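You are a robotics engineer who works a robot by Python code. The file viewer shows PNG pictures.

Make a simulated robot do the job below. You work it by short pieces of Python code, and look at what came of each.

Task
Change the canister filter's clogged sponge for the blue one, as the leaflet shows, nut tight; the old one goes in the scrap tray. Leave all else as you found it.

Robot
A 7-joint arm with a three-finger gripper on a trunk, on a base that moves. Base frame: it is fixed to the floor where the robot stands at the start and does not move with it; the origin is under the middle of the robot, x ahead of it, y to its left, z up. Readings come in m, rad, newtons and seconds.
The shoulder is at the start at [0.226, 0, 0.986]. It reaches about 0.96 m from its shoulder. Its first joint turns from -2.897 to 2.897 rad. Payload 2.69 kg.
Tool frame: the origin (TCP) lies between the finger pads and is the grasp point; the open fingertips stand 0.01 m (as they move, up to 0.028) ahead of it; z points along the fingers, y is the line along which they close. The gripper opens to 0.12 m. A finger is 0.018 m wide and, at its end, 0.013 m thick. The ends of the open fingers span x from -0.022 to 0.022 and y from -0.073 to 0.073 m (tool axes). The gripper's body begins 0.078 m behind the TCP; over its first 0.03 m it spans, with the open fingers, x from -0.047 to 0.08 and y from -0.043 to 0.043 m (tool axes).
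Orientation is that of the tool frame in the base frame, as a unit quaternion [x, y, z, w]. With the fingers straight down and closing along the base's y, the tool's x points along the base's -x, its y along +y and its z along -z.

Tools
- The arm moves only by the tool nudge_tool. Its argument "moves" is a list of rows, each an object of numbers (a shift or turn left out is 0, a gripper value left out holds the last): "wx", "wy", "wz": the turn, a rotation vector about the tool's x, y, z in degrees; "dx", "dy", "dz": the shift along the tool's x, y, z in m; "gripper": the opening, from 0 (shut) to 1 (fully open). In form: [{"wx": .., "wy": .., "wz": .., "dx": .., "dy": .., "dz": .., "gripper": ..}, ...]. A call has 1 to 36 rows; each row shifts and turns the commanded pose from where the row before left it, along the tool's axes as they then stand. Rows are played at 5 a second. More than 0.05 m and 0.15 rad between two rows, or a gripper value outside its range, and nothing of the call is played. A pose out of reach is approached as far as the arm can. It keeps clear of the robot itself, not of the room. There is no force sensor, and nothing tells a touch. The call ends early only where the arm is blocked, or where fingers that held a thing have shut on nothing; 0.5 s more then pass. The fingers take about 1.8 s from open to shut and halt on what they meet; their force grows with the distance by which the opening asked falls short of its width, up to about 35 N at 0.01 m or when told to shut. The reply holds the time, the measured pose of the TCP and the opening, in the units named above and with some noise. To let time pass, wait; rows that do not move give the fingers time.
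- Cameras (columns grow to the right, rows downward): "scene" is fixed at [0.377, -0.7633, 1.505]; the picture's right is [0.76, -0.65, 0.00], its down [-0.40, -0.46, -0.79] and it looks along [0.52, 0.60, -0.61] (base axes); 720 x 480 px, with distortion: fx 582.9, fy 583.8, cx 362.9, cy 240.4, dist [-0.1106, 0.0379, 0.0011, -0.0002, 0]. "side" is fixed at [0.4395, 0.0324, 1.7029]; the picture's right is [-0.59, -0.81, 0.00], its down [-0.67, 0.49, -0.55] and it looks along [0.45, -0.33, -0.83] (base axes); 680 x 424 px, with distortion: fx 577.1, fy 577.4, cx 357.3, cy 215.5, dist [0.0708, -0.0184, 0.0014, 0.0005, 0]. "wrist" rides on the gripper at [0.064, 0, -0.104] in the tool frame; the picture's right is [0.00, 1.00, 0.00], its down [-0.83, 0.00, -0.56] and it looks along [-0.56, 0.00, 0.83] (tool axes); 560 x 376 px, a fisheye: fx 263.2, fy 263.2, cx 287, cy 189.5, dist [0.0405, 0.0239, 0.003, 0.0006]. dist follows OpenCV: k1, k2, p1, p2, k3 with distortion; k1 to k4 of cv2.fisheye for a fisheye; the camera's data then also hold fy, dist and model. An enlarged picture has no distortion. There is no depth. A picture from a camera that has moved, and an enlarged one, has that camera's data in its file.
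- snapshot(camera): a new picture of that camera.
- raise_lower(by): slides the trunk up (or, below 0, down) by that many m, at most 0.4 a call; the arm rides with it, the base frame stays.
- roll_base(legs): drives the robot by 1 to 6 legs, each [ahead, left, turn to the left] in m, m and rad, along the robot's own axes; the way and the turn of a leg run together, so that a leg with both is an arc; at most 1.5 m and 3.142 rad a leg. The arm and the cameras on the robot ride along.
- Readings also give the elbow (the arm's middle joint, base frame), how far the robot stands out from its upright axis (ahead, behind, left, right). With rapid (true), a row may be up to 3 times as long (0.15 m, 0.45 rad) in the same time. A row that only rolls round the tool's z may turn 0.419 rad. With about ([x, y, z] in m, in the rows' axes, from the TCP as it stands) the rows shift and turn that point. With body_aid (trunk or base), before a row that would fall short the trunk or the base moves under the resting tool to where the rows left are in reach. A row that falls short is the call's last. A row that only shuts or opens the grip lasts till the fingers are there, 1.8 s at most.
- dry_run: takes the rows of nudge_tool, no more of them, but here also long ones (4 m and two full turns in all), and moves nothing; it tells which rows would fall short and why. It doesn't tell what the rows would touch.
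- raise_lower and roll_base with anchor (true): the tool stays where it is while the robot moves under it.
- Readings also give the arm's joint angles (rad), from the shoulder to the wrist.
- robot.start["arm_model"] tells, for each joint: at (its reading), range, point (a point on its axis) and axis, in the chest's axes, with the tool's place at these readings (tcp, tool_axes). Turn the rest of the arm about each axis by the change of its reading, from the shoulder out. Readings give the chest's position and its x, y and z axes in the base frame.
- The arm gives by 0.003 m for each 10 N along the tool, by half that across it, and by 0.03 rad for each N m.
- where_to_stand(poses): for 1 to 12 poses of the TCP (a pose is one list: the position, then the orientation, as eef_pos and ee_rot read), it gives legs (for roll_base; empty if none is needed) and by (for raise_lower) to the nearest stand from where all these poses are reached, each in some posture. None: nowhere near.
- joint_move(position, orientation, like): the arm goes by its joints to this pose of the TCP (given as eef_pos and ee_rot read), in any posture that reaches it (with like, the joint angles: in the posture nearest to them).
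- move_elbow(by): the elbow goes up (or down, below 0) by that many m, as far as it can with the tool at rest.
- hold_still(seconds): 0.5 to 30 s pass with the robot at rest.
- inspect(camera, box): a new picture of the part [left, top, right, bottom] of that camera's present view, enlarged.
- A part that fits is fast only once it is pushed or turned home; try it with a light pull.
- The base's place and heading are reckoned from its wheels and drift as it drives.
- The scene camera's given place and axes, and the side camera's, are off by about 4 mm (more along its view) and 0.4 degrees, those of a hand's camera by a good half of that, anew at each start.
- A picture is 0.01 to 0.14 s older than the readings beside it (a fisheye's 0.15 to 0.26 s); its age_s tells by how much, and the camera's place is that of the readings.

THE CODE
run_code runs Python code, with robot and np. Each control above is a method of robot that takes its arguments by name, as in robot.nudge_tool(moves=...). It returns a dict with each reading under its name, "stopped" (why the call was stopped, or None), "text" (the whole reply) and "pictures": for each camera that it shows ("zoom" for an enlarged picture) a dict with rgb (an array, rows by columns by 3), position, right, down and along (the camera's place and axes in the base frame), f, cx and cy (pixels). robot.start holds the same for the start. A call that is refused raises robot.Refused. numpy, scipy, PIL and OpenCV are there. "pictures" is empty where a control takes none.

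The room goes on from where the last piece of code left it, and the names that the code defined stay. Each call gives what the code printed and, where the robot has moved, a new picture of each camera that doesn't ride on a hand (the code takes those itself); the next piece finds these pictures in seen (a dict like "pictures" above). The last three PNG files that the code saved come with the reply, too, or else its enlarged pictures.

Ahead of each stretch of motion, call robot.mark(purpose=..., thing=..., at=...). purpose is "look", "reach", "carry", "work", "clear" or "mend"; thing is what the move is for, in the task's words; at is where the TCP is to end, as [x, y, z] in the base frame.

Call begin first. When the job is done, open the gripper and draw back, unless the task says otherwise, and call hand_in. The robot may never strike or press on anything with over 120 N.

Request:
begin()

```text
The code runs in /workdir/runs/start0.
time: 0.0
eef_pos: [0.3566, -0.2878, 1.0054]
ee_rot: [-0.001, 1.0, -0.001, 0.0]
gripper_width: 0.1198
joint angles: [-0.227, 2.161, 1.051, 2.145, 0.806, 1.616, 1.044]
elbow: [0.5122, 0.0336, 1.2001]
trunk travel left (down, up): [-0.563, 0.05]
robot x, y, heading: [-0.0021, -0.0004, -0.002]
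stands out: [0.594, 0.306, 0.306, 0.369]
chest position: [0.1249, 0.0002, 0.9855]
chest axes: [[1.0, 0.0, 0.0], [0.0, 1.0, 0.0], [0.0, 0.0, 1.0]]
at 0 s; pictures: scene, side
```

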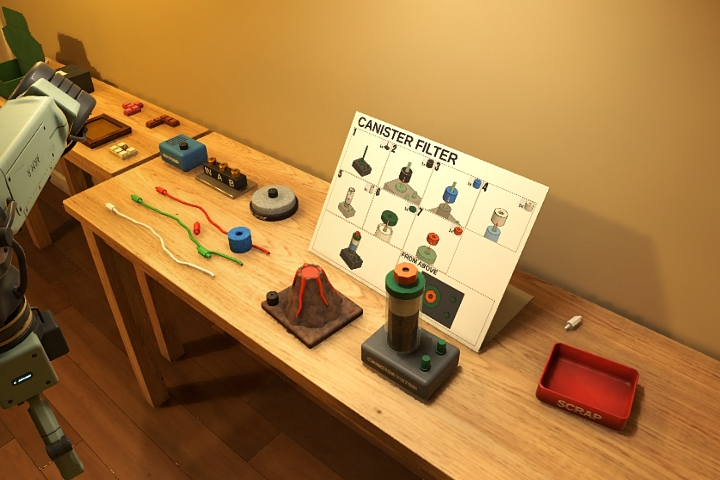

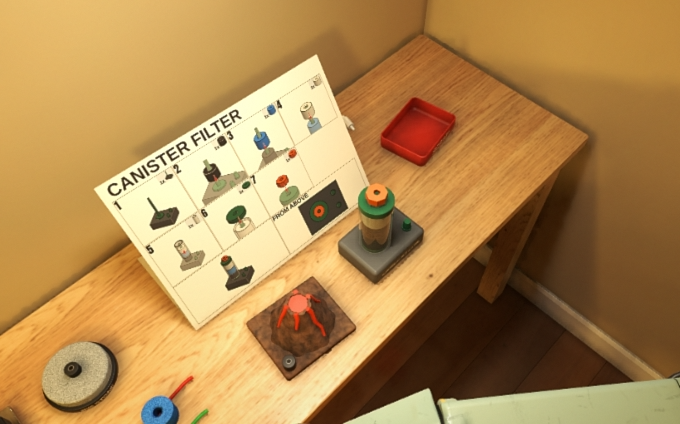

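```python
from PIL import Image
import json
def save(p,name):
    Image.fromarray(np.asarray(p['rgb']).astype(np.uint8)).save(name)
print(robot.start.keys())
print(robot.start['arm_model'])
for k,v in robot.start['pictures'].items():
    print(k,{a:b for a,b in v.items() if a!='rgb'})
r=robot.inspect(camera='side',box=[90,50,370,330]); save(r['pictures']['zoom'],'z1.png')
print(r['pictures']['zoom']['rgb'].shape, {a:b for a,b in r['pictures']['zoom'].items() if a!='rgb'})
r=robot.inspect(camera='scene',box=[300,100,560,360]); save(r['pictures']['zoom'],'z2.png')
r=robot.inspect(camera='scene',box=[340,250,480,410]); save(r['pictures']['zoom'],'z3.png')
```

```text
dict_keys(['stopped', 'text', 'time', 'eef_pos', 'ee_rot', 'gripper_width', 'joint angles', 'elbow', 'trunk travel left (down, up)', 'robot x, y, heading', 'stands out', 'chest position', 'chest axes', 'pictures', 'arm_model'])
{'at': [-0.22707, 2.16002, 1.05016, 2.14501, 0.80652, 1.61617, 1.04423], 'range': [[-2.86234, 2.86234], [-1.15192, 2.16421], [-2.56563, 2.56563], [0.03491, 2.56563], [-2.86234, 2.86234], [-2.00713, 2.00713], [-3.00197, 3.00197]], 'point': [[0.1, 0.0, 0.1], [0.1, 0.0, 0.0], [0.1875, 0.0202, 0.06], [0.389, 0.0353, 0.2146], [0.3537, -0.076, 0.2443], [0.2308, -0.2874, 0.2554], [0.2308, -0.2874, 0.1854]], 'axis': [[0.0, 0.0, -1.0], [0.2251, -0.9743, 0.0], [0.8101, 0.1871, 0.5557], [0.5816, -0.3762, -0.7212], [-0.5022, -0.8636, 0.0455], [0.8644, -0.5027, -0.0001], [-0.0001, 0.0, -1.0]], 'slides': [False, False, False, False, False, False, False], 'tcp': [0.2308, -0.2874, 0.02], 'tool_axes': [[-1.0, 0.0002, 0.0001], [0.0002, 1.0, 0.0], [-0.0001, 0.0, -1.0]]}
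scene {'position': array([ 0.377 , -0.7633,  1.505 ]), 'right': array([ 0.7578, -0.6524,  0.    ]), 'down': array([-0.3972, -0.4614, -0.7933]), 'along': array([ 0.5176,  0.6012, -0.6088]), 'f': 582.9, 'cx': 362.9, 'cy': 240.4, 'fy': 583.8, 'dist': array([-0.1106,  0.0379,  0.0011, -0.0002,  0.    ]), 'model': 'radial', 'age_s': 0.087}
wrist {'position': array([ 0.2918, -0.2888,  1.109 ]), 'right': array([-3.9e-03,  1.0e+00, -8.0e-04]), 'down': array([0.831 , 0.0037, 0.5562]), 'along': array([ 0.5562,  0.0015, -0.831 ]), 'f': 263.2, 'cx': 287.0, 'cy': 189.5, 'fy': 263.2, 'dist': array([0.0405, 0.0239, 0.003 , 0.0006]), 'model': 'fisheye', 'age_s': 0.209}
side {'position': array([0.4395, 0.0324, 1.7029]), 'right': array([-0.5873, -0.8093,  0.    ]), 'down': array([-0.6741,  0.4892, -0.5534]), 'along': array([ 0.4479, -0.3251, -0.8329]), 'f': 577.1, 'cx': 357.3, 'cy': 215.5, 'fy': 577.4, 'dist': array([ 0.0708, -0.0184,  0.0014,  0.0005,  0.    ]), 'model': 'radial', 'age_s': 0.1}
(423, 680, 3) {'position': array([0.4395, 0.0324, 1.7029]), 'right': array([-0.5873, -0.8093,  0.    ]), 'down': array([-0.6741,  0.4892, -0.5534]), 'along': array([ 0.4479, -0.3251, -0.8329]), 'f': 876.8, 'cx': 530.7, 'cy': 250.1, 'age_s': 0.1}
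at 0 s; pictures: z1.png, z2.png, z3.png
```

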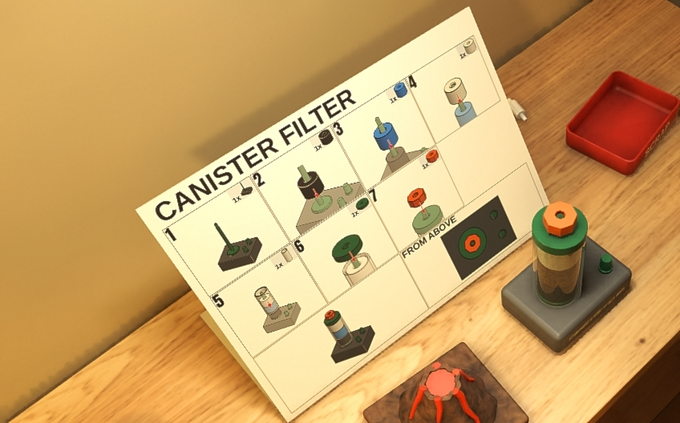

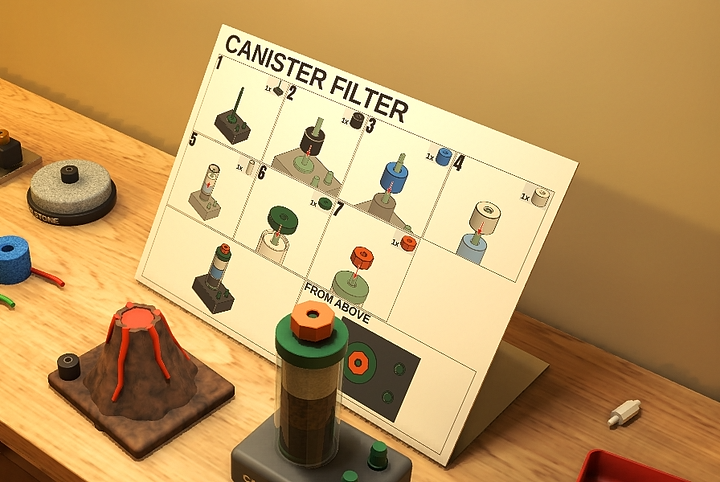

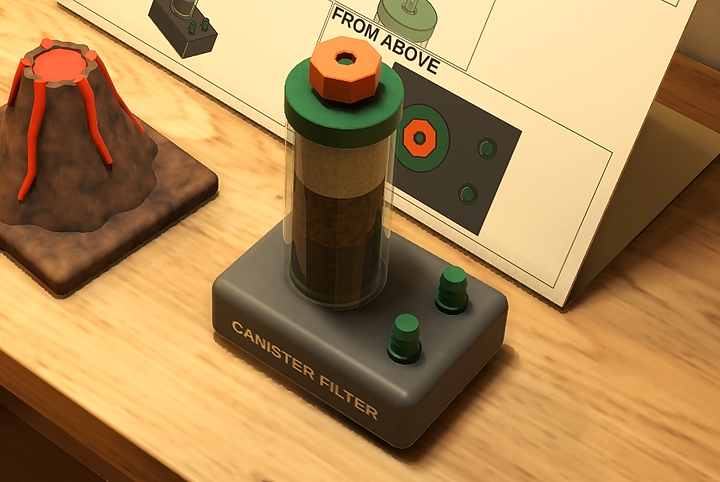

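```python
def zoom(cam,box,name=None):
    r=robot.inspect(camera=cam,box=box); p=r['pictures']['zoom']
    if name: save(p,name)
    return p
zoom('scene',[340,125,440,200],'z1.png')
zoom('scene',[425,165,545,250],'z2.png')
zoom('scene',[320,180,470,280],'z3.png')
```

```text
at 0 s; pictures: z1.png, z2.png, z3.png
```

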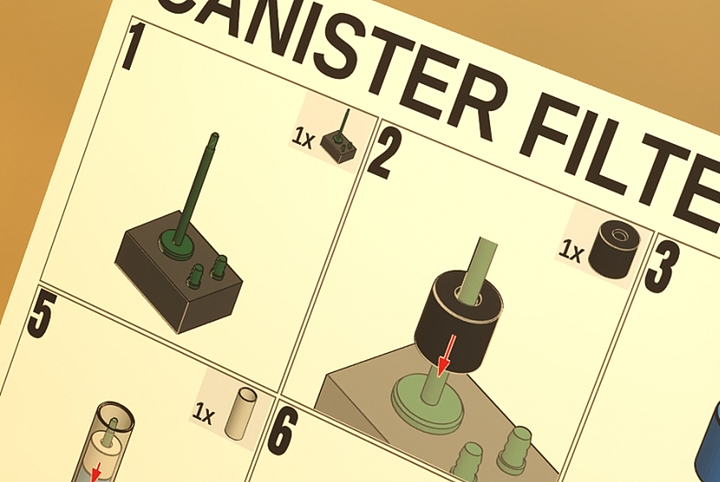

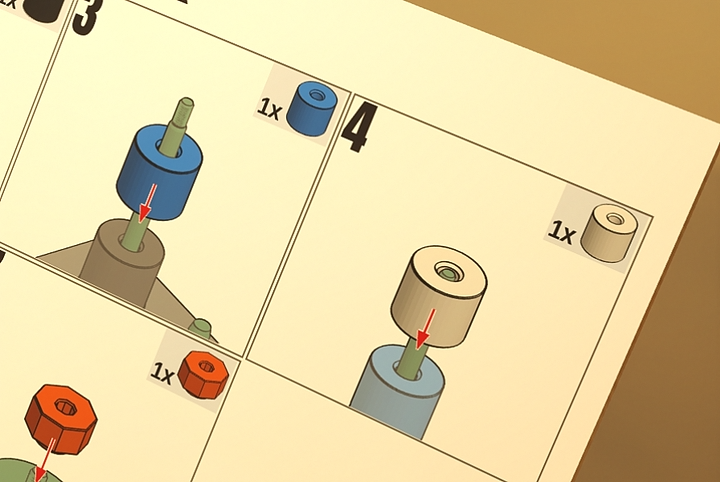

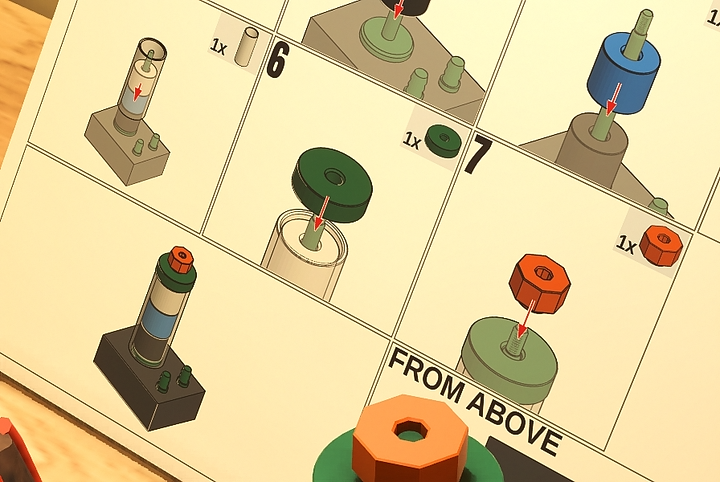

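```python
zoom('side',[190,90,340,200],'z1.png')
zoom('side',[160,180,320,300],'z2.png')
zoom('side',[330,175,430,285],'z3.png')
```

```text
at 0 s; pictures: z1.png, z2.png, z3.png
```

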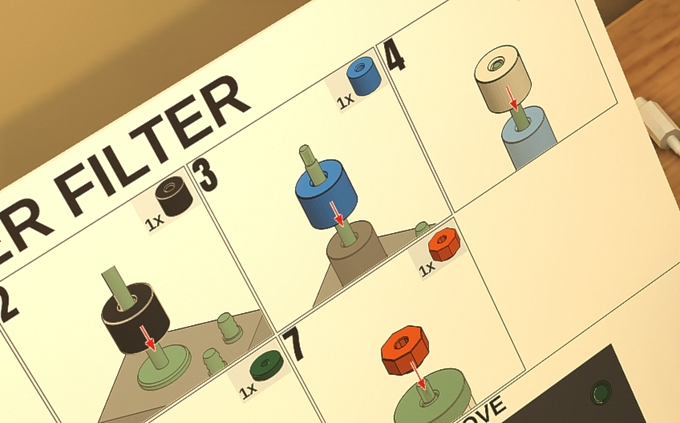

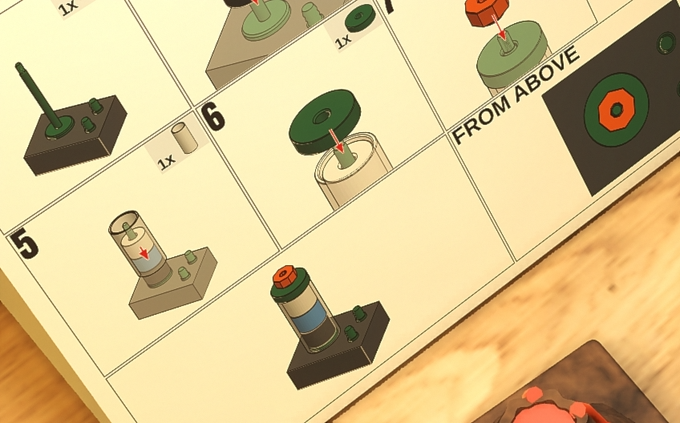

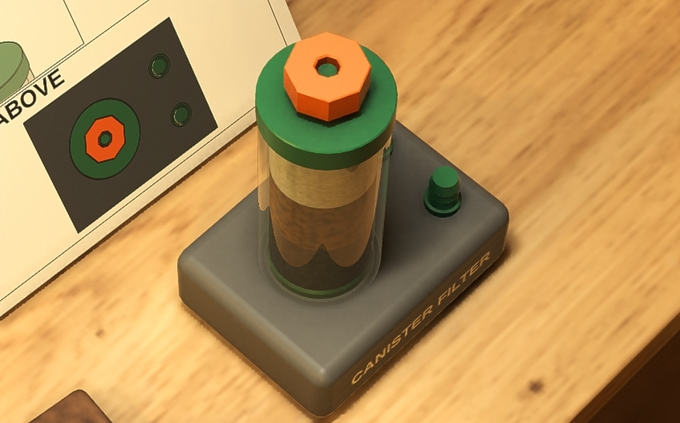

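```python
import cv2
from scipy.spatial.transform import Rotation as Rot
def ray(p,uv):
    uv=np.array(uv,float)
    K=np.array([[p['f'],0,p['cx']],[0,p.get('fy',p['f']),p['cy']],[0,0,1]])
    if 'dist' in p and p.get('model')=='fisheye':
        n=cv2.fisheye.undistortPoints(uv.reshape(1,1,2),K,np.array(p['dist'],float).reshape(4,1)).ravel()
    elif 'dist' in p:
        n=cv2.undistortPoints(uv.reshape(1,1,2),K,np.array(p['dist'],float)).ravel()
    else:
        n=np.array([(uv[0]-p['cx'])/p['f'],(uv[1]-p['cy'])/p['f']])
    d=np.array(p['along'])+n[0]*np.array(p['right'])+n[1]*np.array(p['down'])
    return np.array(p['position'],float),d/np.linalg.norm(d)
def proj(p,X):
    X=np.atleast_2d(np.array(X,float))-np.array(p['position'])
    c=np.stack([X@np.array(p['right']),X@np.array(p['down']),X@np.array(p['along'])],1)
    K=np.array([[p['f'],0,p['cx']],[0,p.get('fy',p['f']),p['cy']],[0,0,1]])
    if 'dist' in p and p.get('model')=='fisheye':
        return cv2.fisheye.projectPoints(c.reshape(-1,1,3),np.zeros(3),np.zeros(3),K,np.array(p['dist'],float).reshape(4,1))[0].reshape(-1,2)
    elif 'dist' in p:
        return cv2.projectPoints(c,np.zeros(3),np.zeros(3),K,np.array(p['dist'],float))[0].reshape(-1,2)
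    return np.stack([p['f']*c[:,0]/c[:,2]+p['cx'],p['f']*c[:,1]/c[:,2]+p['cy']],1)
def tri(*obs):
    A=np.zeros((3,3));b=np.zeros(3);rs=[]
    for p,uv in obs:
        o,d=ray(p,uv);M=np.eye(3)-np.outer(d,d);A+=M;b+=M@o;rs.append((o,M))
    X=np.linalg.solve(A,b)
    return X,[float(np.linalg.norm(M@(X-o))) for o,M in rs]
def onz(p,uv,z):
    o,d=ray(p,uv);return o+d*(z-o[2])/d[2]
np.set_printoptions(precision=4,suppress=True)
A1=zoom('scene',[350,250,460,330],'z1.png')
B1=zoom('side',[325,175,435,245],'z2.png')
A2=zoom('scene',[350,320,470,405],'z3.png')
for p in (A1,B1,A2):print({a:b for a,b in p.items() if a!='rgb'})
```

```text
{'position': array([ 0.377 , -0.7633,  1.505 ]), 'right': array([ 0.7578, -0.6524,  0.    ]), 'down': array([-0.3972, -0.4614, -0.7933]), 'along': array([ 0.5176,  0.6012, -0.6088]), 'f': 3498.8, 'cx': 105.7, 'cy': -57.6, 'age_s': 0.087}
{'position': array([0.4395, 0.0324, 1.7029]), 'right': array([-0.5873, -0.8093,  0.    ]), 'down': array([-0.6741,  0.4892, -0.5534]), 'along': array([ 0.4479, -0.3251, -0.8329]), 'f': 3494.5, 'cx': 202.6, 'cy': 245.0, 'age_s': 0.1}
{'position': array([ 0.377 , -0.7633,  1.505 ]), 'right': array([ 0.7578, -0.6524,  0.    ]), 'down': array([-0.3972, -0.4614, -0.7933]), 'along': array([ 0.5176,  0.6012, -0.6088]), 'f': 3244.4, 'cx': 94.6, 'cy': -443.3, 'age_s': 0.087}
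at 0 s; pictures: z1.png, z2.png, z3.png
```

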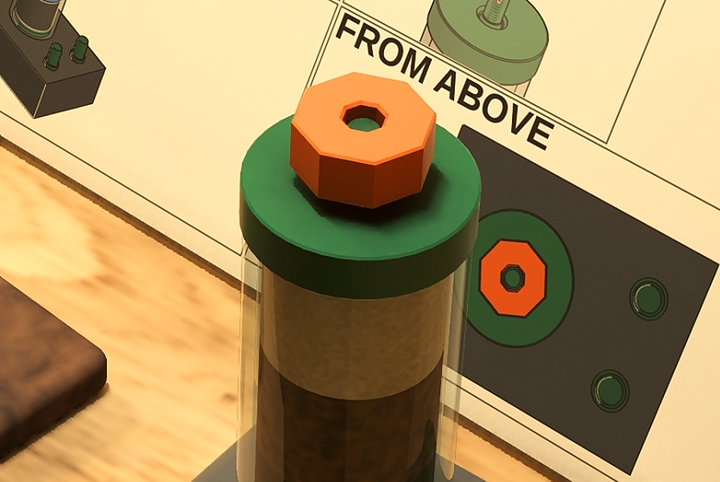

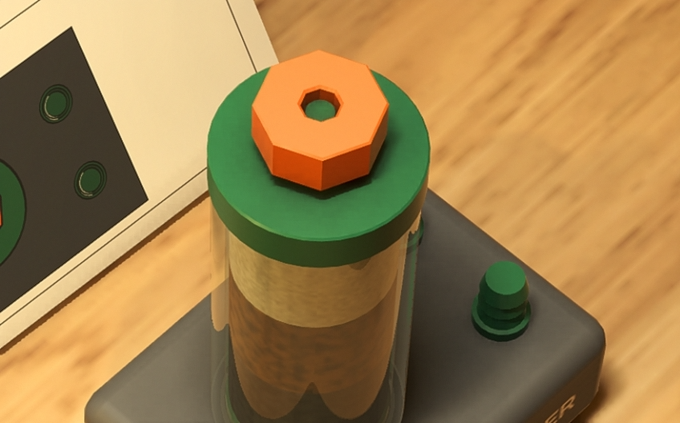

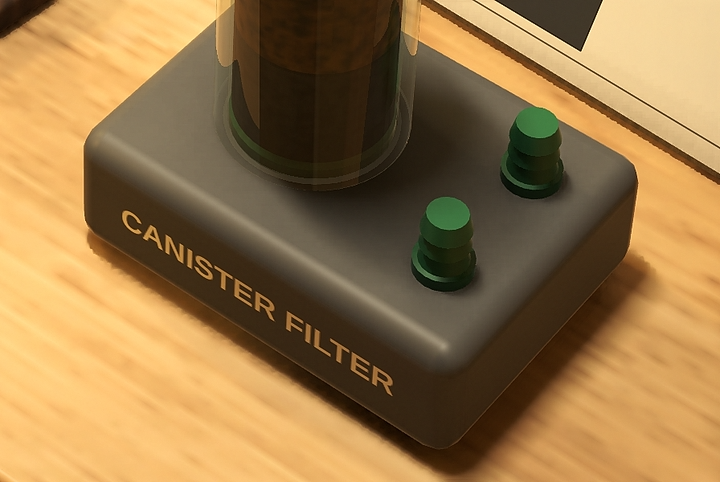

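```python
print('nut top',tri((A1,(363,116)),(B1,(320.5,104))))
print('barb',tri((A2,(448,214)),(B1,(506,278))))
A3=zoom('scene',[190,205,290,275],'z1.png')
B3=zoom('side',[110,360,220,424],'z2.png')
B2=zoom('side',[325,215,435,290],'z3.png')
for p in (A3,B3,B2):print({a:b for a,b in p.items() if a!='rgb'})
```

```text
nut top (array([ 0.8554, -0.3099,  0.9525]), [0.00501665988833446, 0.005016659888334279])
barb (array([ 0.8438, -0.3758,  0.8229]), [0.005260230534225653, 0.00526023053422599])
{'position': array([ 0.377 , -0.7633,  1.505 ]), 'right': array([ 0.7578, -0.6524,  0.    ]), 'down': array([-0.3972, -0.4614, -0.7933]), 'along': array([ 0.5176,  0.6012, -0.6088]), 'f': 3977.3, 'cx': 1204.7, 'cy': 244.2, 'age_s': 0.087}
{'position': array([0.4395, 0.0324, 1.7029]), 'right': array([-0.5873, -0.8093,  0.    ]), 'down': array([-0.6741,  0.4892, -0.5534]), 'along': array([ 0.4479, -0.3251, -0.8329]), 'f': 3637.0, 'cx': 1534.1, 'cy': -883.2, 'age_s': 0.1}
{'position': array([0.4395, 0.0324, 1.7029]), 'right': array([-0.5873, -0.8093,  0.    ]), 'down': array([-0.6741,  0.4892, -0.5534]), 'along': array([ 0.4479, -0.3251, -0.8329]), 'f': 3266.5, 'cx': 211.6, 'cy': 2.7, 'age_s': 0.1}
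at 0 s; pictures: z1.png, z2.png, z3.png
```

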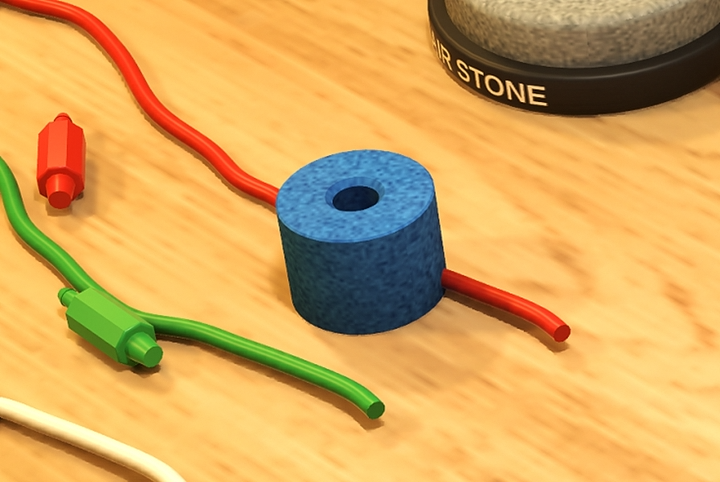

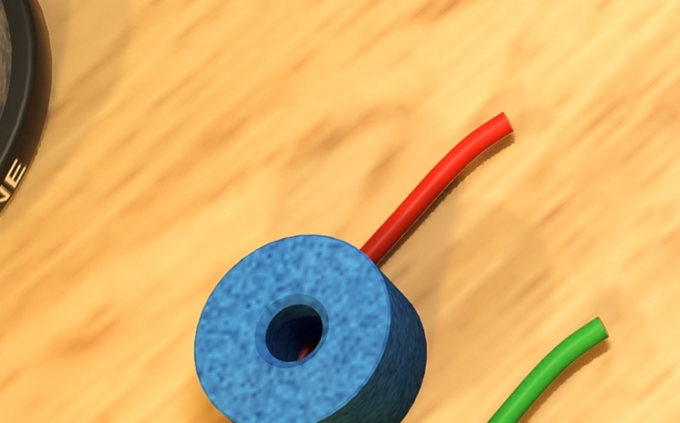

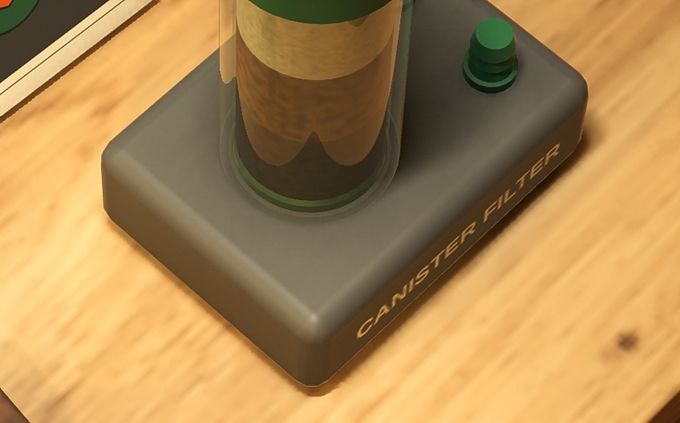

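```python
print('blue top',tri((A3,(355,194)),(B3,(292,331))))
print('red end',tri((A3,(562,332)),(B3,(508,122))))
print('green end',tri((A3,(376,409)),(B3,(603,327))))
W0=robot.snapshot(camera='wrist')['pictures']['wrist']
Image.fromarray(W0['rgb']).resize((1120,752),Image.LANCZOS).save('z1.png')
A4=zoom('scene',[480,280,720,460],'z2.png')
B4=zoom('side',[340,20,600,200],'z3.png')
```

```text
blue top (array([0.8165, 0.1364, 0.7844]), [0.004787719561842756, 0.004787719561842636])
red end (array([0.8442, 0.07  , 0.7569]), [0.004943395850415408, 0.004943395850415617])
green end (array([0.7823, 0.0747, 0.757 ]), [0.004698295182042111, 0.004698295182042052])
at 0 s; pictures: z1.png, z2.png, z3.png
```

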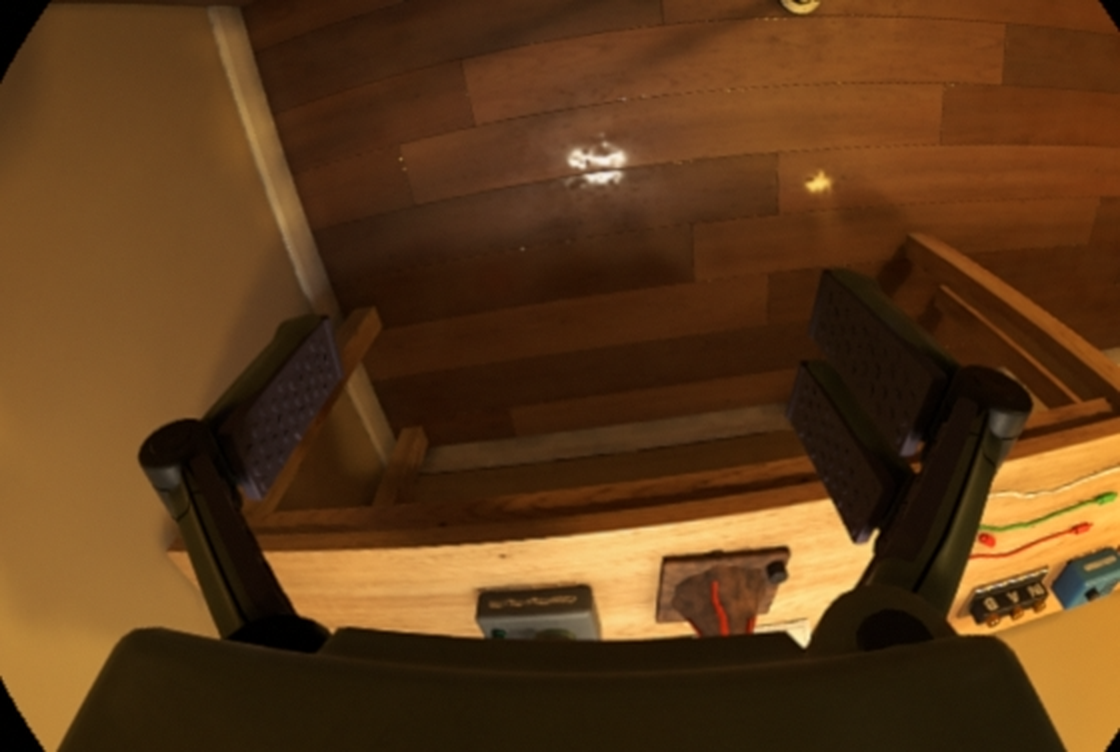

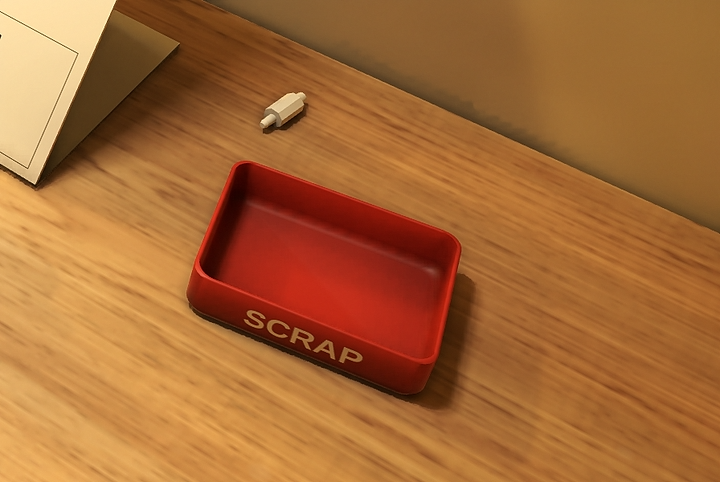

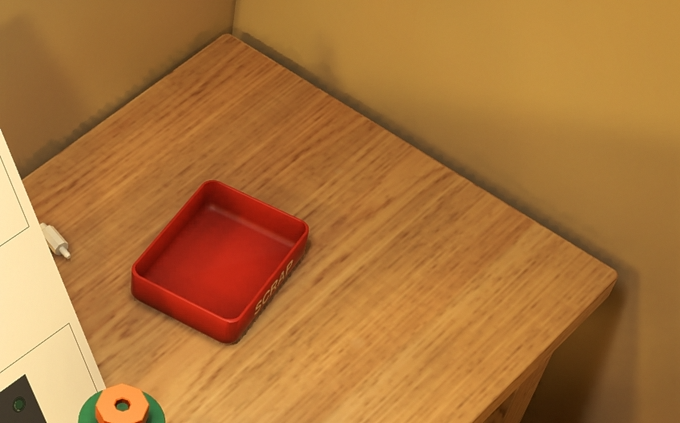

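```python
S0=robot.start['pictures']['scene'];D0=robot.start['pictures']['side']
print('tray rim')
for a,b in [((240,162),(133,266)),((460,238),(211,181)),((434,362),(308,224)),((196,270),(236,321))]:
    print(tri((A4,a),(B4,b)))
print('leaflet')
for a,b in [((357,112),(95,189)),((549,187),(318,55)),((308,250),(196,329))]:
    print(tri((S0,a),(D0,b)))
print(onz(S0,(479,351),0.753))
print('table',[onz(D0,u,0.753) for u in [(589,137),(424,34),(300,424),(450,275)]],[onz(S0,u,0.753) for u in [(64,203),(440,478)]])
print('volcano',[onz(D0,u,0.763) for u in [(246,322),(311,277),(356,328),(289,380)]], tri((S0,(311,271)),(D0,(298,303))))
print('block',[onz(B2,u,0.80) for u in [(105,150),(314,325),(587,90)]],[onz(A2,u,0.80) for u in [(88,135),(445,355),(637,172)]])
```

```text
tray rim
(array([ 1.0554, -0.4791,  0.793 ]), [0.008612724637238466, 0.00861272463723841])
(array([ 1.1016, -0.6032,  0.7911]), [0.004961310659919097, 0.004961310659918923])
(array([ 1.0067, -0.6388,  0.792 ]), [0.0058918134182550505, 0.005891813418254917])
(array([ 0.9564, -0.5131,  0.7947]), [0.00595786264534336, 0.0059578626453429305])
leaflet
(array([1.0647, 0.047 , 1.0137]), [0.006060512941076203, 0.006060512941076434])
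(array([ 1.1078, -0.3704,  1.0219]), [0.005304048471373744, 0.005304048471373908])
(array([0.9147, 0.0281, 0.7558]), [0.006735438506539594, 0.006735438506539745])
[ 0.9645 -0.3853  0.753 ]
table [array([ 0.8223, -0.8594,  0.753 ]), array([ 1.2901, -0.789 ,  0.753 ]), array([ 0.6836, -0.0328,  0.753 ]), array([ 0.7434, -0.3994,  0.753 ])] [array([0.5718, 0.5561, 0.753 ]), array([ 0.742 , -0.5051,  0.753 ])]
volcano [array([ 0.8791, -0.0482,  0.763 ]), array([ 0.8856, -0.1871,  0.763 ]), array([ 0.7577, -0.1958,  0.763 ]), array([ 0.7495, -0.0547,  0.763 ])] (array([ 0.8133, -0.1232,  0.8504]), [0.003732060468701748, 0.0037320604687016545])
block [array([ 0.8991, -0.2588,  0.8   ]), array([ 0.8088, -0.275 ,  0.8   ]), array([ 0.8255, -0.399 ,  0.8   ])] [array([ 0.7954, -0.2744,  0.8   ]), array([ 0.8169, -0.3975,  0.8   ]), array([ 0.9053, -0.3876,  0.8   ])]
at 0 s; pictures: none, as the robot has not moved
```

```python
from scipy.optimize import least_squares
from scipy.ndimage import map_coordinates, gaussian_filter
vB=[(322,158),(371,145),(388,106),(368,66),(320,50),(272,64),(252,103),(272,143)]
vA=[(319,155),(374,165),(423,149),(436,114),(408,81),(355,72),(308,88),(290,122)]
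for p,v in((B1,vB),(A1,vA)):
    P=np.array([onz(p,u,0.9525) for u in v]);c=P.mean(0)
    print(c,np.linalg.norm((P-c)[:,:2],axis=1).mean(),np.degrees(np.arctan2(*(P-c)[:,1::-1].T))%45)
def circ(c,r,n=120,a0=0,a1=360,axis=None):
    a=np.radians(np.linspace(a0,a1,n));u=np.array([1.,0,0]);v=np.array([0,1.,0])
    if axis is not None:
        w=np.array(axis,float);w/=np.linalg.norm(w);u=u-w*(u@w);u/=np.linalg.norm(u);v=np.cross(w,u)
    return np.array(c)+r*(np.outer(np.cos(a),u)+np.outer(np.sin(a),v))
def overlay(p,curves,name,s=1.5):
    im=cv2.resize(np.ascontiguousarray(p['rgb']),None,fx=s,fy=s,interpolation=cv2.INTER_CUBIC)
    cols=[(0,255,255),(255,0,255),(255,255,255),(0,0,255),(0,255,0),(255,0,0)]
    for i,C in enumerate(curves):
        for u in proj(p,C):
            if np.all(np.abs(u)<5000): cv2.circle(im,(int(round((u[0]+.5)*s-.5)),int(round((u[1]+.5)*s-.5))),1,cols[i%6],-1)
    Image.fromarray(im).save(name)
def zr(p,uv,c,r):
    # height of the point on the near side of a vertical cylinder
    o,d=ray(p,uv);oo=(o-c)[:2];dd=d[:2]
    a=dd@dd;b=2*oo@dd;cc=oo@oo-r*r;t=(-b-np.sqrt(b*b-4*a*cc))/(2*a);return (o+t*d)[2]
def rad(p,uv,c):
    o,d=ray(p,uv);n=np.array([-d[1],d[0]]);n/=np.linalg.norm(n);return (np.array(c)-o)[:2]@n
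cA=np.mean([onz(A1,u,0.9525) for u in vA],0);cB=np.mean([onz(B1,u,0.9525) for u in vB],0)
print('lid r',rad(A1,(240,180),cA),rad(A1,(481,190),cA),rad(B1,(207,150),cB),rad(B1,(430,155),cB))
print('tube r',rad(A1,(237,400),cA),rad(A1,(460,380),cA),rad(B1,(210,300),cB))
print('sponge r',rad(A1,(260,340),cA),rad(A1,(445,340),cA),rad(B1,(229,270),cB),rad(B1,(403,270),cB))
for nm,a,b,r in [('nut bottom',(372,208),(321,191),0.0184),('lid top',(358,258),(316,239),0.0304),('lid bottom',(356,299),(315,268),0.0304),('white bottom',(350,400),(312,327),0.0245)]:
    print(nm,zr(A1,a,cA,r),zr(B1,b,cB,r))
for nm,a,b,r in [('brown bottom',(316,73),(310,139),0.0245),('black bottom',(314,163),(308,199),0.0245),('disc bottom',(314,177),(308,211),0.0255),('tube bottom',(314,191),(306,222),0.029)]:
    print(nm,zr(A2,a,cA,r),zr(B2,b,cB,r))
REF={'hoses':zoom('scene',[90,160,290,300],'z1.png'),'volc':zoom('scene',[250,250,380,355]),'volcB':zoom('side',[235,270,370,385],'z2.png'),'blueB':zoom('side',[125,385,195,424],'z3.png')}
```

```text
[ 0.8609 -0.3121  0.9525] 0.018043032122931325 [9.1566 8.4356 7.0175 8.2569 8.4828 7.9911 7.9191 8.1561]
[ 0.8486 -0.3119  0.9525] 0.01777836533499698 [9.0378 8.7105 8.7061 8.9823 9.5481 8.2869 8.5109 9.1748]
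lid r -0.029704362635731733 0.029686994619915582 -0.03007247206248601 0.03005806530340932
tube r -0.028703152107137864 0.02855204898730387 -0.02912755239747797
sponge r -0.023294325105004766 0.023893000579518278 -0.02375719649216583 0.025523049935177865
nut bottom 0.9395526218709045 0.9386223424443058
lid top 0.9342139115151172 0.9336254094958196
lid bottom 0.920777945175049 0.9196283285663387
white bottom 0.8806504122129974 0.8806831960546432
brown bottom 0.8449918067186756 0.8464431390779518
black bottom 0.8083880819490916 0.8099539476161773
disc bottom 0.8036500656223569 0.8041272769384123
tube bottom 0.8017115400989896 0.8032011360906053
at 0 s; pictures: z1.png, z2.png, z3.png
```

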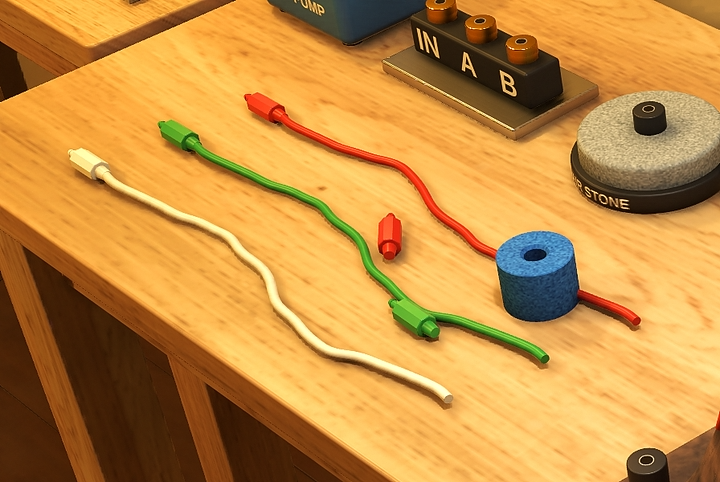

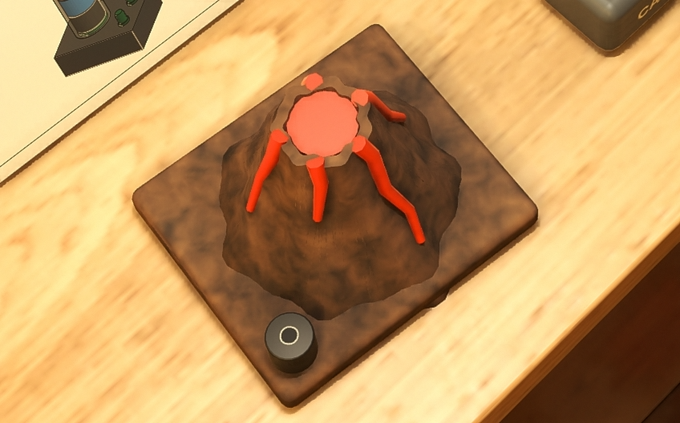

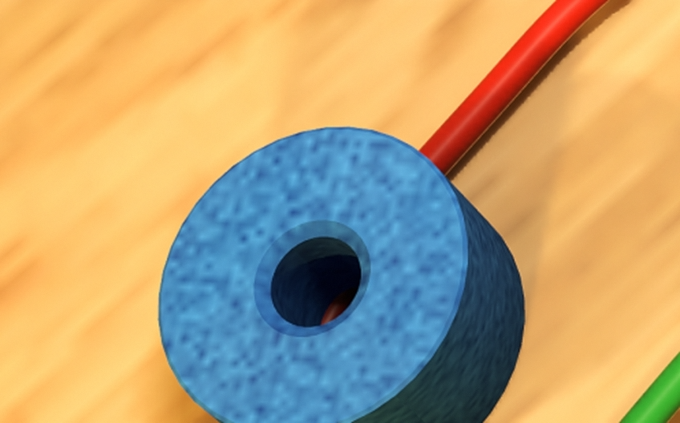

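```python
def Rdown(psi):
    return Rot.from_euler('z',psi,degrees=True)*Rot.from_quat([0,1,0,0])
def pose(p,psi): return list(map(float,p))+list(map(float,Rdown(psi).as_quat()))
ps=[pose((0.855,-0.312,0.965),-14),pose((0.855,-0.312,1.10),31),pose((0.8165,0.136,0.79),76),pose((1.03,-0.56,0.80),0),pose((1.03,-0.56,0.95),0),pose((0.86,-0.70,0.87),0),pose((0.81,-0.48,0.78),0)]
print(robot.where_to_stand(poses=ps)['text'])
for p,u,nm in((A3,(355,194),'z1.png'),(REF['blueB'],(312,278),'z2.png')):
    c=onz(p,u,0.7844);print(c)
    overlay(p,[circ(c,0.024,60),circ(c-[0,0,0.036],0.024,60),circ(c,0.009,30)],nm)
```

```text
legs: [[0.375, -0.225, 0.0]]
by: 0.0
[0.8111 0.1349 0.7844]
[0.8218 0.1359 0.7844]
at 0 s; pictures: scene, side, z1.png, z2.png
```

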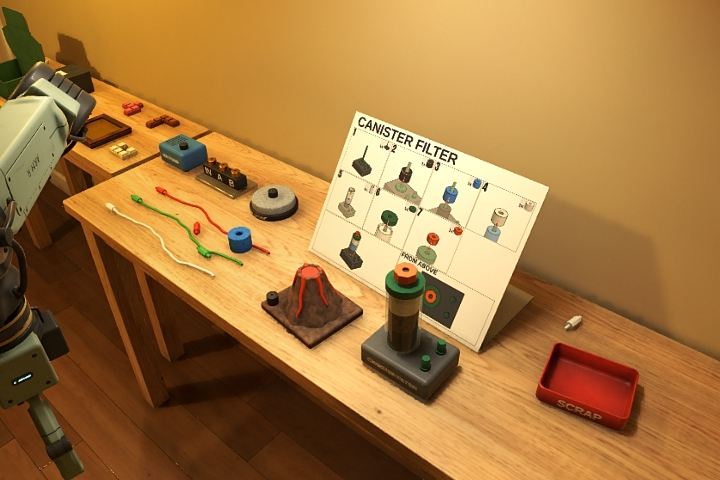

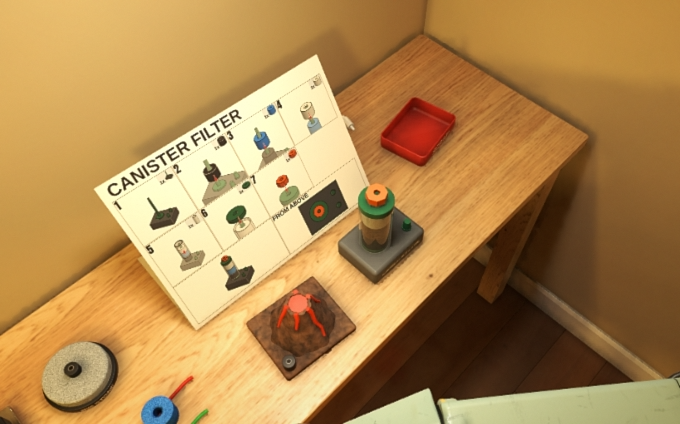

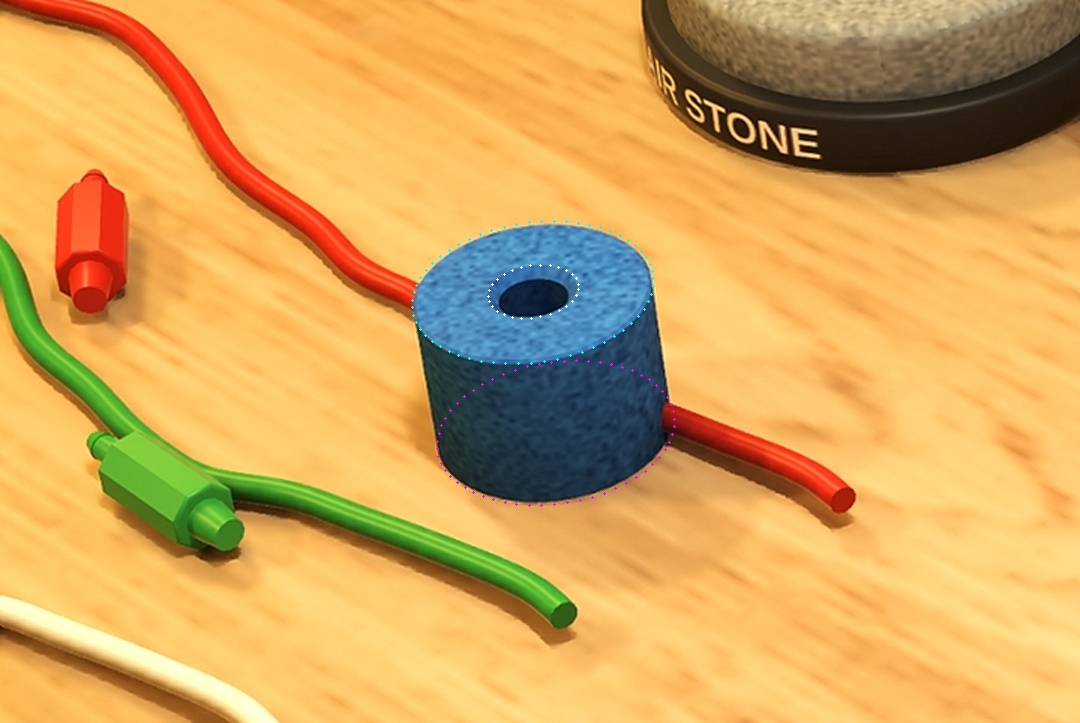

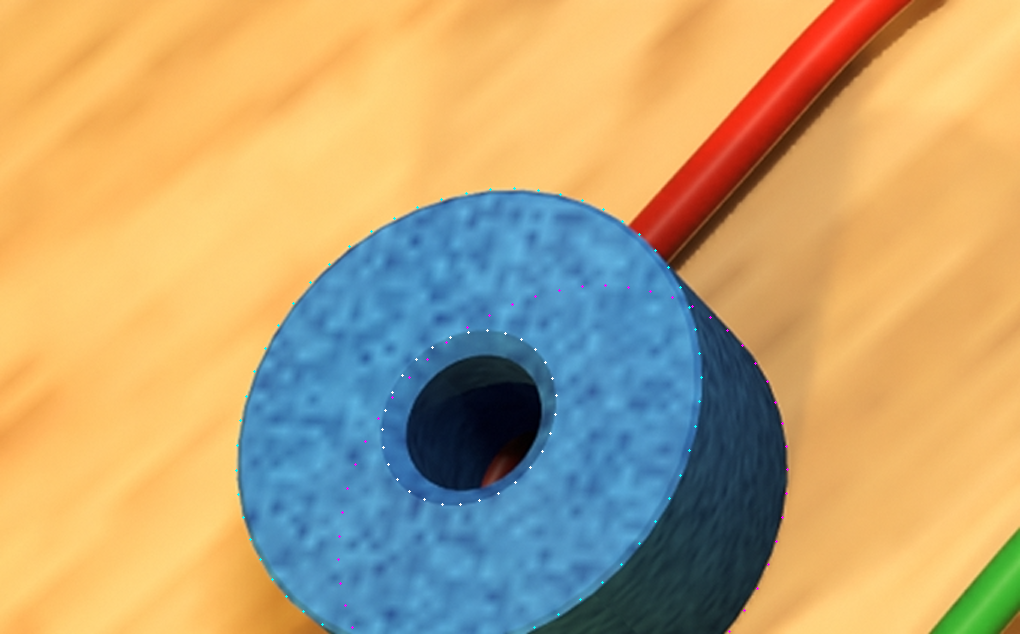

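```python
AM=robot.start['arm_model']
def fk(q,chest):
    R=np.eye(3);t=np.zeros(3);pts=[]
    for i in range(7):
        p=np.array(AM['point'][i]);a=np.array(AM['axis'][i]);a=a/np.linalg.norm(a)
        pts.append(R@p+t+chest)
        Ri=Rot.from_rotvec(a*(q[i]-AM['at'][i])).as_matrix();ti=p-Ri@p
        t=R@ti+t;R=R@Ri
    return R@np.array(AM['tcp'])+t+chest,R@np.array(AM['tool_axes']).T,np.array(pts)
lo,hi=np.array(AM['range']).T
def ik(p,psi,chest,q0):
    Rt=Rdown(psi).as_matrix()
    def f(q):
        x,R,_=fk(q,chest);return np.r_[x-p,0.3*Rot.from_matrix(R@Rt.T).as_rotvec(),1e-3*(q-q0)]
    s=least_squares(f,np.clip(q0,lo+1e-3,hi-1e-3),bounds=(lo,hi));return s.x,np.linalg.norm(s.fun[:6])
for bx,by,bz in[(0.28,-0.29,0.045),(0.28,-0.29,0)]:
    ch=np.array([0.125+bx,by,0.9855+bz]);q=np.array(AM['at'])
    for p,psi in[((0.72,-0.5,1.05),0),((0.855,-0.312,0.965),-14),((0.855,-0.312,1.10),31),((0.86,-0.70,0.87),31),((0.81,-0.48,0.78),31),((1.03,-0.56,0.80),31),((0.855,-0.312,1.0),31),((0.8165,0.136,0.79),76)]:
        q,e=ik(np.array(p),psi,ch,q);print(p,psi,q.round(2),round(e,4),fk(q,ch)[2][3].round(2))
```

```text
(0.72, -0.5, 1.05) 0 [-0.5   1.98  0.97  2.19  0.88  1.77  1.26] 0.0 [ 0.8  -0.16  1.19]
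(0.855, -0.312, 0.965) -14 [-1.01  1.62  1.09  2.2   1.23  1.92  2.12] 0.0 [ 0.72 -0.    1.07]
(0.855, -0.312, 1.1) 31 [-1.06  1.98  0.97  1.94  0.93  1.92  1.47] 0.0 [ 0.69 -0.02  1.19]
(0.86, -0.7, 0.87) 31 [0.04 1.73 1.53 1.62 1.41 1.6  0.94] 0.0 [ 0.86 -0.34  1.09]
(0.81, -0.48, 0.78) 31 [-0.59  1.65  1.65  2.3   1.57  1.46  0.89] 0.0 [ 0.82 -0.12  1.05]
(1.03, -0.56, 0.8) 31 [-0.24  1.63  1.62  1.43  1.51  1.53  1.41] 0.0 [ 0.86 -0.24  1.05]
(0.855, -0.312, 1.0) 31 [-1.02  1.73  1.05  2.14  1.14  1.9   1.36] 0.0 [ 0.72 -0.01  1.1 ]
(0.8165, 0.136, 0.79) 76 [-1.79  1.49  1.52  1.7   1.64  1.64  1.91] 0.0 [0.46 0.07 1.  ]
(0.72, -0.5, 1.05) 0 [-0.48  2.02  0.89  2.08  0.82  1.85  1.27] 0.0 [ 0.8  -0.17  1.16]
(0.855, -0.312, 0.965) -14 [-0.96  1.66  0.99  2.13  1.16  2.01  2.1 ] 0.0 [ 0.73 -0.01  1.04]
(0.855, -0.312, 1.1) 31 [-1.03  2.04  0.92  1.83  0.89  1.99  1.49] 0.0 [ 0.69 -0.04  1.17]
(0.86, -0.7, 0.87) 31 [0.04 1.8  1.49 1.59 1.34 1.65 0.95] 0.0 [ 0.85 -0.34  1.07]
(0.81, -0.48, 0.78) 31 [-0.6   1.69  1.53  2.29  1.46  1.52  0.9 ] 0.0 [ 0.82 -0.12  1.03]
(1.03, -0.56, 0.8) 31 [-0.24  1.68  1.57  1.42  1.46  1.59  1.42] 0.0 [ 0.86 -0.24  1.02]
(0.855, -0.312, 1.0) 31 [-0.99  1.77  0.97  2.06  1.07  1.98  1.36] 0.0 [ 0.72 -0.02  1.08]
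(0.8165, 0.136, 0.79) 76 [-1.78  1.51  1.41  1.7   1.61  1.73  1.9 ] 0.0 [0.47 0.07 0.97]
at 0 s; pictures: none, as the robot has not moved
```

```python
robot.mark(purpose='reach',thing='nut of the canister filter',at=[0.855,-0.312,0.966])
r=robot.roll_base(legs=[[0.27,-0.31,0.0]]);print(r['text'])
r=robot.raise_lower(by=0.045);print(r['text'])
last=r
```

```text
time: 2.9
eef_pos: [0.6283, -0.5935, 1.005]
ee_rot: [-0.003, 1.0, 0.001, 0.0]
gripper_width: 0.1198
joint angles: [-0.227, 2.161, 1.051, 2.145, 0.806, 1.616, 1.045]
elbow: [0.783, -0.2715, 1.1995]
trunk travel left (down, up): [-0.563, 0.05]
robot x, y, heading: [0.2705, -0.3125, 0.006]
stands out: [0.595, 0.306, 0.306, 0.369]
chest position: [0.396, -0.3073, 0.9854]
chest axes: [[1.0, 0.0058, -0.0004], [-0.0058, 1.0, 0.0003], [0.0004, -0.0003, 1.0]]
time: 4.1
eef_pos: [0.6276, -0.5939, 1.0493]
ee_rot: [-0.003, 1.0, 0.0, 0.001]
gripper_width: 0.1198
joint angles: [-0.227, 2.161, 1.051, 2.145, 0.806, 1.616, 1.045]
elbow: [0.7813, -0.2689, 1.2457]
trunk travel left (down, up): [-0.608, 0.005]
robot x, y, heading: [0.2703, -0.3122, 0.006]
stands out: [0.594, 0.306, 0.306, 0.369]
chest position: [0.3953, -0.3067, 1.0303]
chest axes: [[1.0, 0.0058, -0.0001], [-0.0058, 1.0, 0.0], [0.0001, 0.0, 1.0]]
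at 4 s; pictures: scene, side
```

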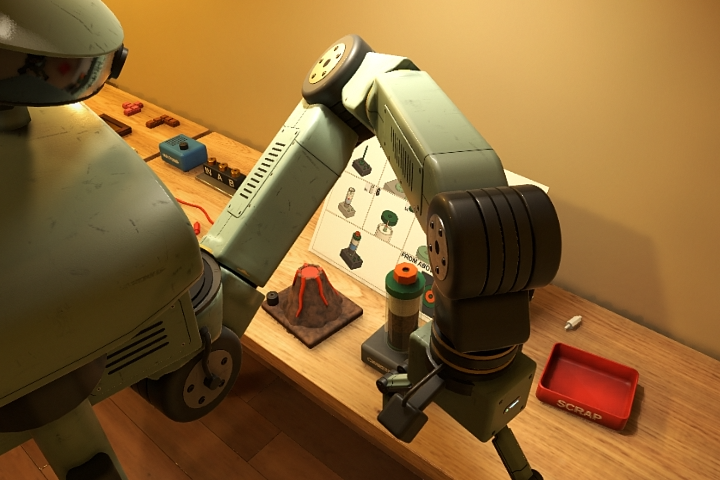

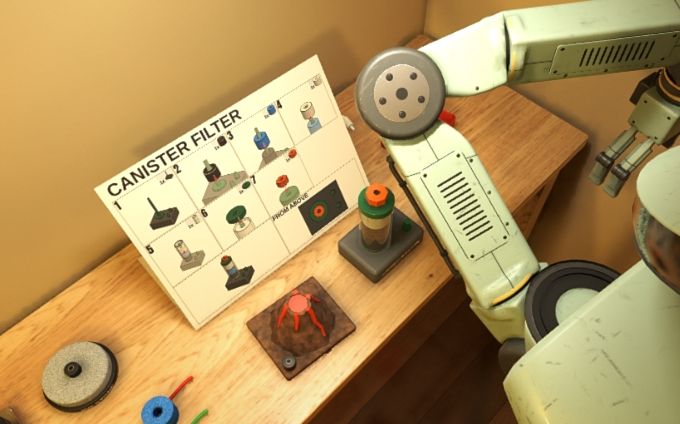

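```python
for i in range(4):
    r=robot.snapshot(camera='wrist');print({k:v for k,v in r.items() if k not in('pictures','text')},r['pictures']['wrist']['position'],r['pictures']['wrist']['along'])
print(r['text'])
W1=r['pictures']['wrist']
Image.fromarray(W1['rgb']).resize((1120,752),Image.LANCZOS).save('z1.png')
r=robot.dry_run(moves=[{'dx':-0.227,'dy':0.282,'dz':0.02}]);print(r)
```

```text
{'stopped': None, 'taken': ''} [ 0.563  -0.5941  1.1542] [ 0.5546  0.0057 -0.832 ]
{'stopped': None, 'taken': ''} [ 0.563  -0.5941  1.1542] [ 0.5546  0.0057 -0.832 ]
{'stopped': None, 'taken': ''} [ 0.563  -0.5941  1.1542] [ 0.5546  0.0057 -0.832 ]
{'stopped': None, 'taken': ''} [ 0.563  -0.5941  1.1542] [ 0.5546  0.0057 -0.832 ]
taken
{'stopped': None, 'text': 'every row is in reach', 'every row is in reach': '', 'pictures': {}}
at 4 s; pictures: scene, side, z1.png
```

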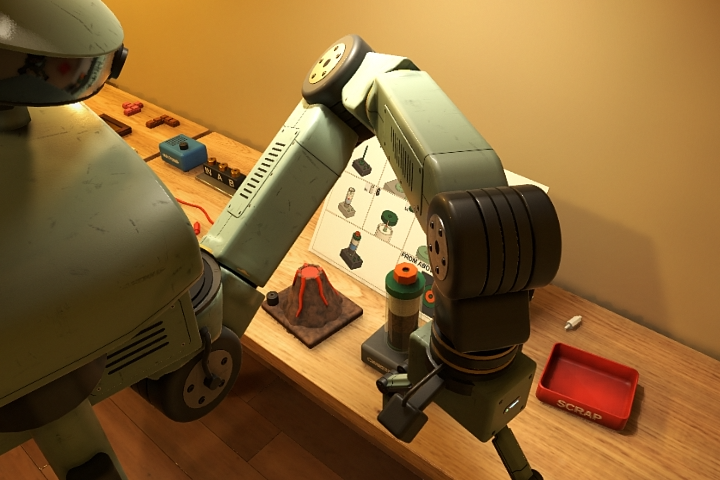

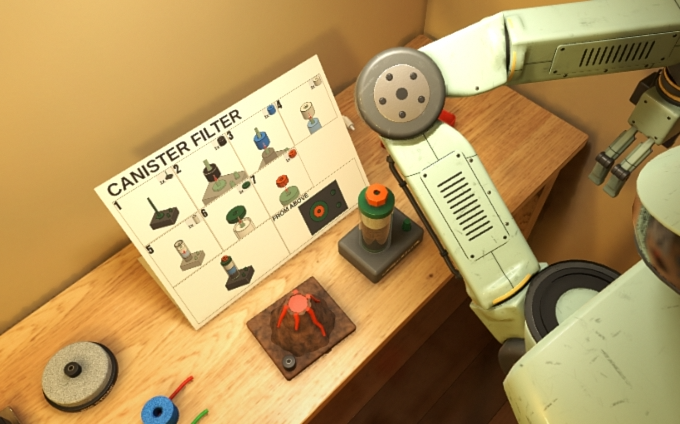

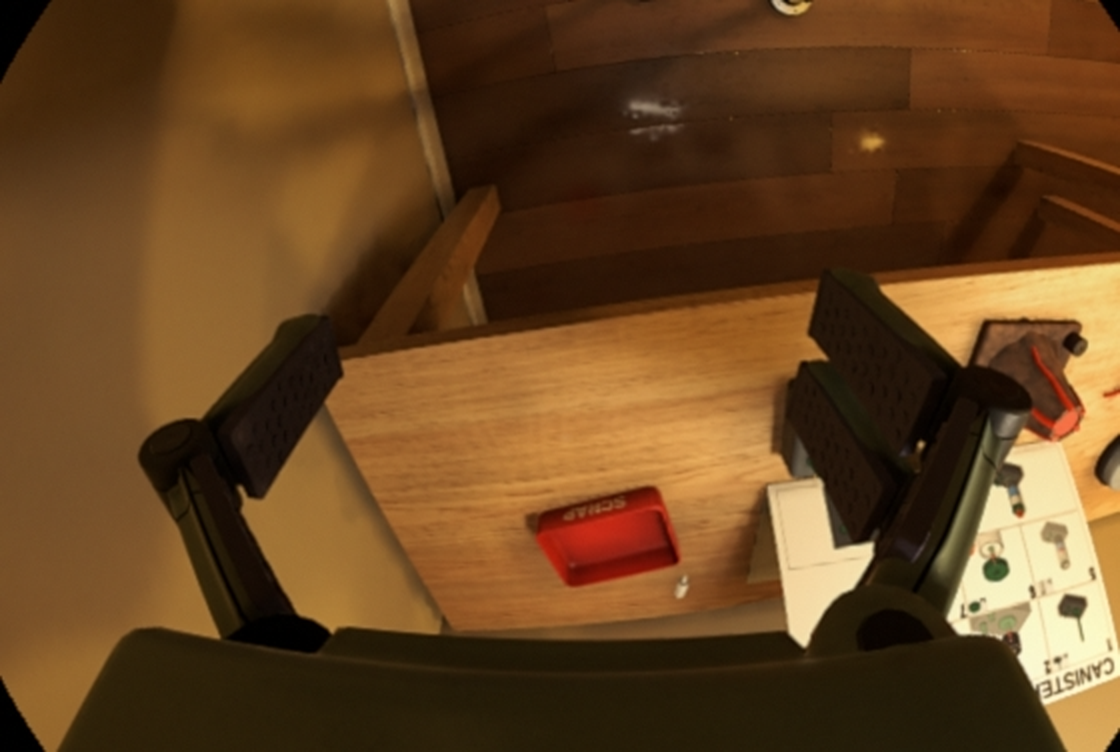

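```python
def show(p,name,s=2,g=1.0):
    im=(255*(np.asarray(p['rgb'])/255.)**g).astype(np.uint8)
    Image.fromarray(cv2.resize(im,None,fx=s,fy=s,interpolation=cv2.INTER_CUBIC)).save(name)
def info(p): return {a:b for a,b in p.items() if a!='rgb'}
FL=zoom('wrist',[85,150,195,255]);show(FL,'z1.png',g=0.5);print(info(FL))
FR=zoom('wrist',[380,125,490,280]);show(FR,'z2.png',g=0.5);print(info(FR))
FS=zoom('side',[570,90,680,205]);show(FS,'z3.png',s=1.5);print(info(W1))
W1t=zoom('wrist',[260,230,400,320]);W1l=zoom('wrist',[470,150,560,350])
```

```text
{'position': array([ 0.563 , -0.5941,  1.1542]), 'right': array([-0.0106,  0.9999, -0.0002]), 'down': array([0.832 , 0.0089, 0.5546]), 'along': array([ 0.5546,  0.0057, -0.832 ]), 'f': 967.8, 'cx': 910.9, 'cy': 220.1, 'age_s': 0.222}
{'position': array([ 0.563 , -0.5941,  1.1542]), 'right': array([-0.0106,  0.9999, -0.0002]), 'down': array([0.832 , 0.0089, 0.5546]), 'along': array([ 0.5546,  0.0057, -0.832 ]), 'f': 765.4, 'cx': -230.3, 'cy': 230.1, 'age_s': 0.222}
{'position': array([ 0.563 , -0.5941,  1.1542]), 'right': array([-0.0106,  0.9999, -0.0002]), 'down': array([0.832 , 0.0089, 0.5546]), 'along': array([ 0.5546,  0.0057, -0.832 ]), 'f': 263.2, 'cx': 287.0, 'cy': 189.5, 'fy': 263.2, 'dist': array([0.0405, 0.0239, 0.003 , 0.0006]), 'model': 'fisheye', 'age_s': 0.222}
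at 4 s; pictures: z1.png, z2.png, z3.png
```

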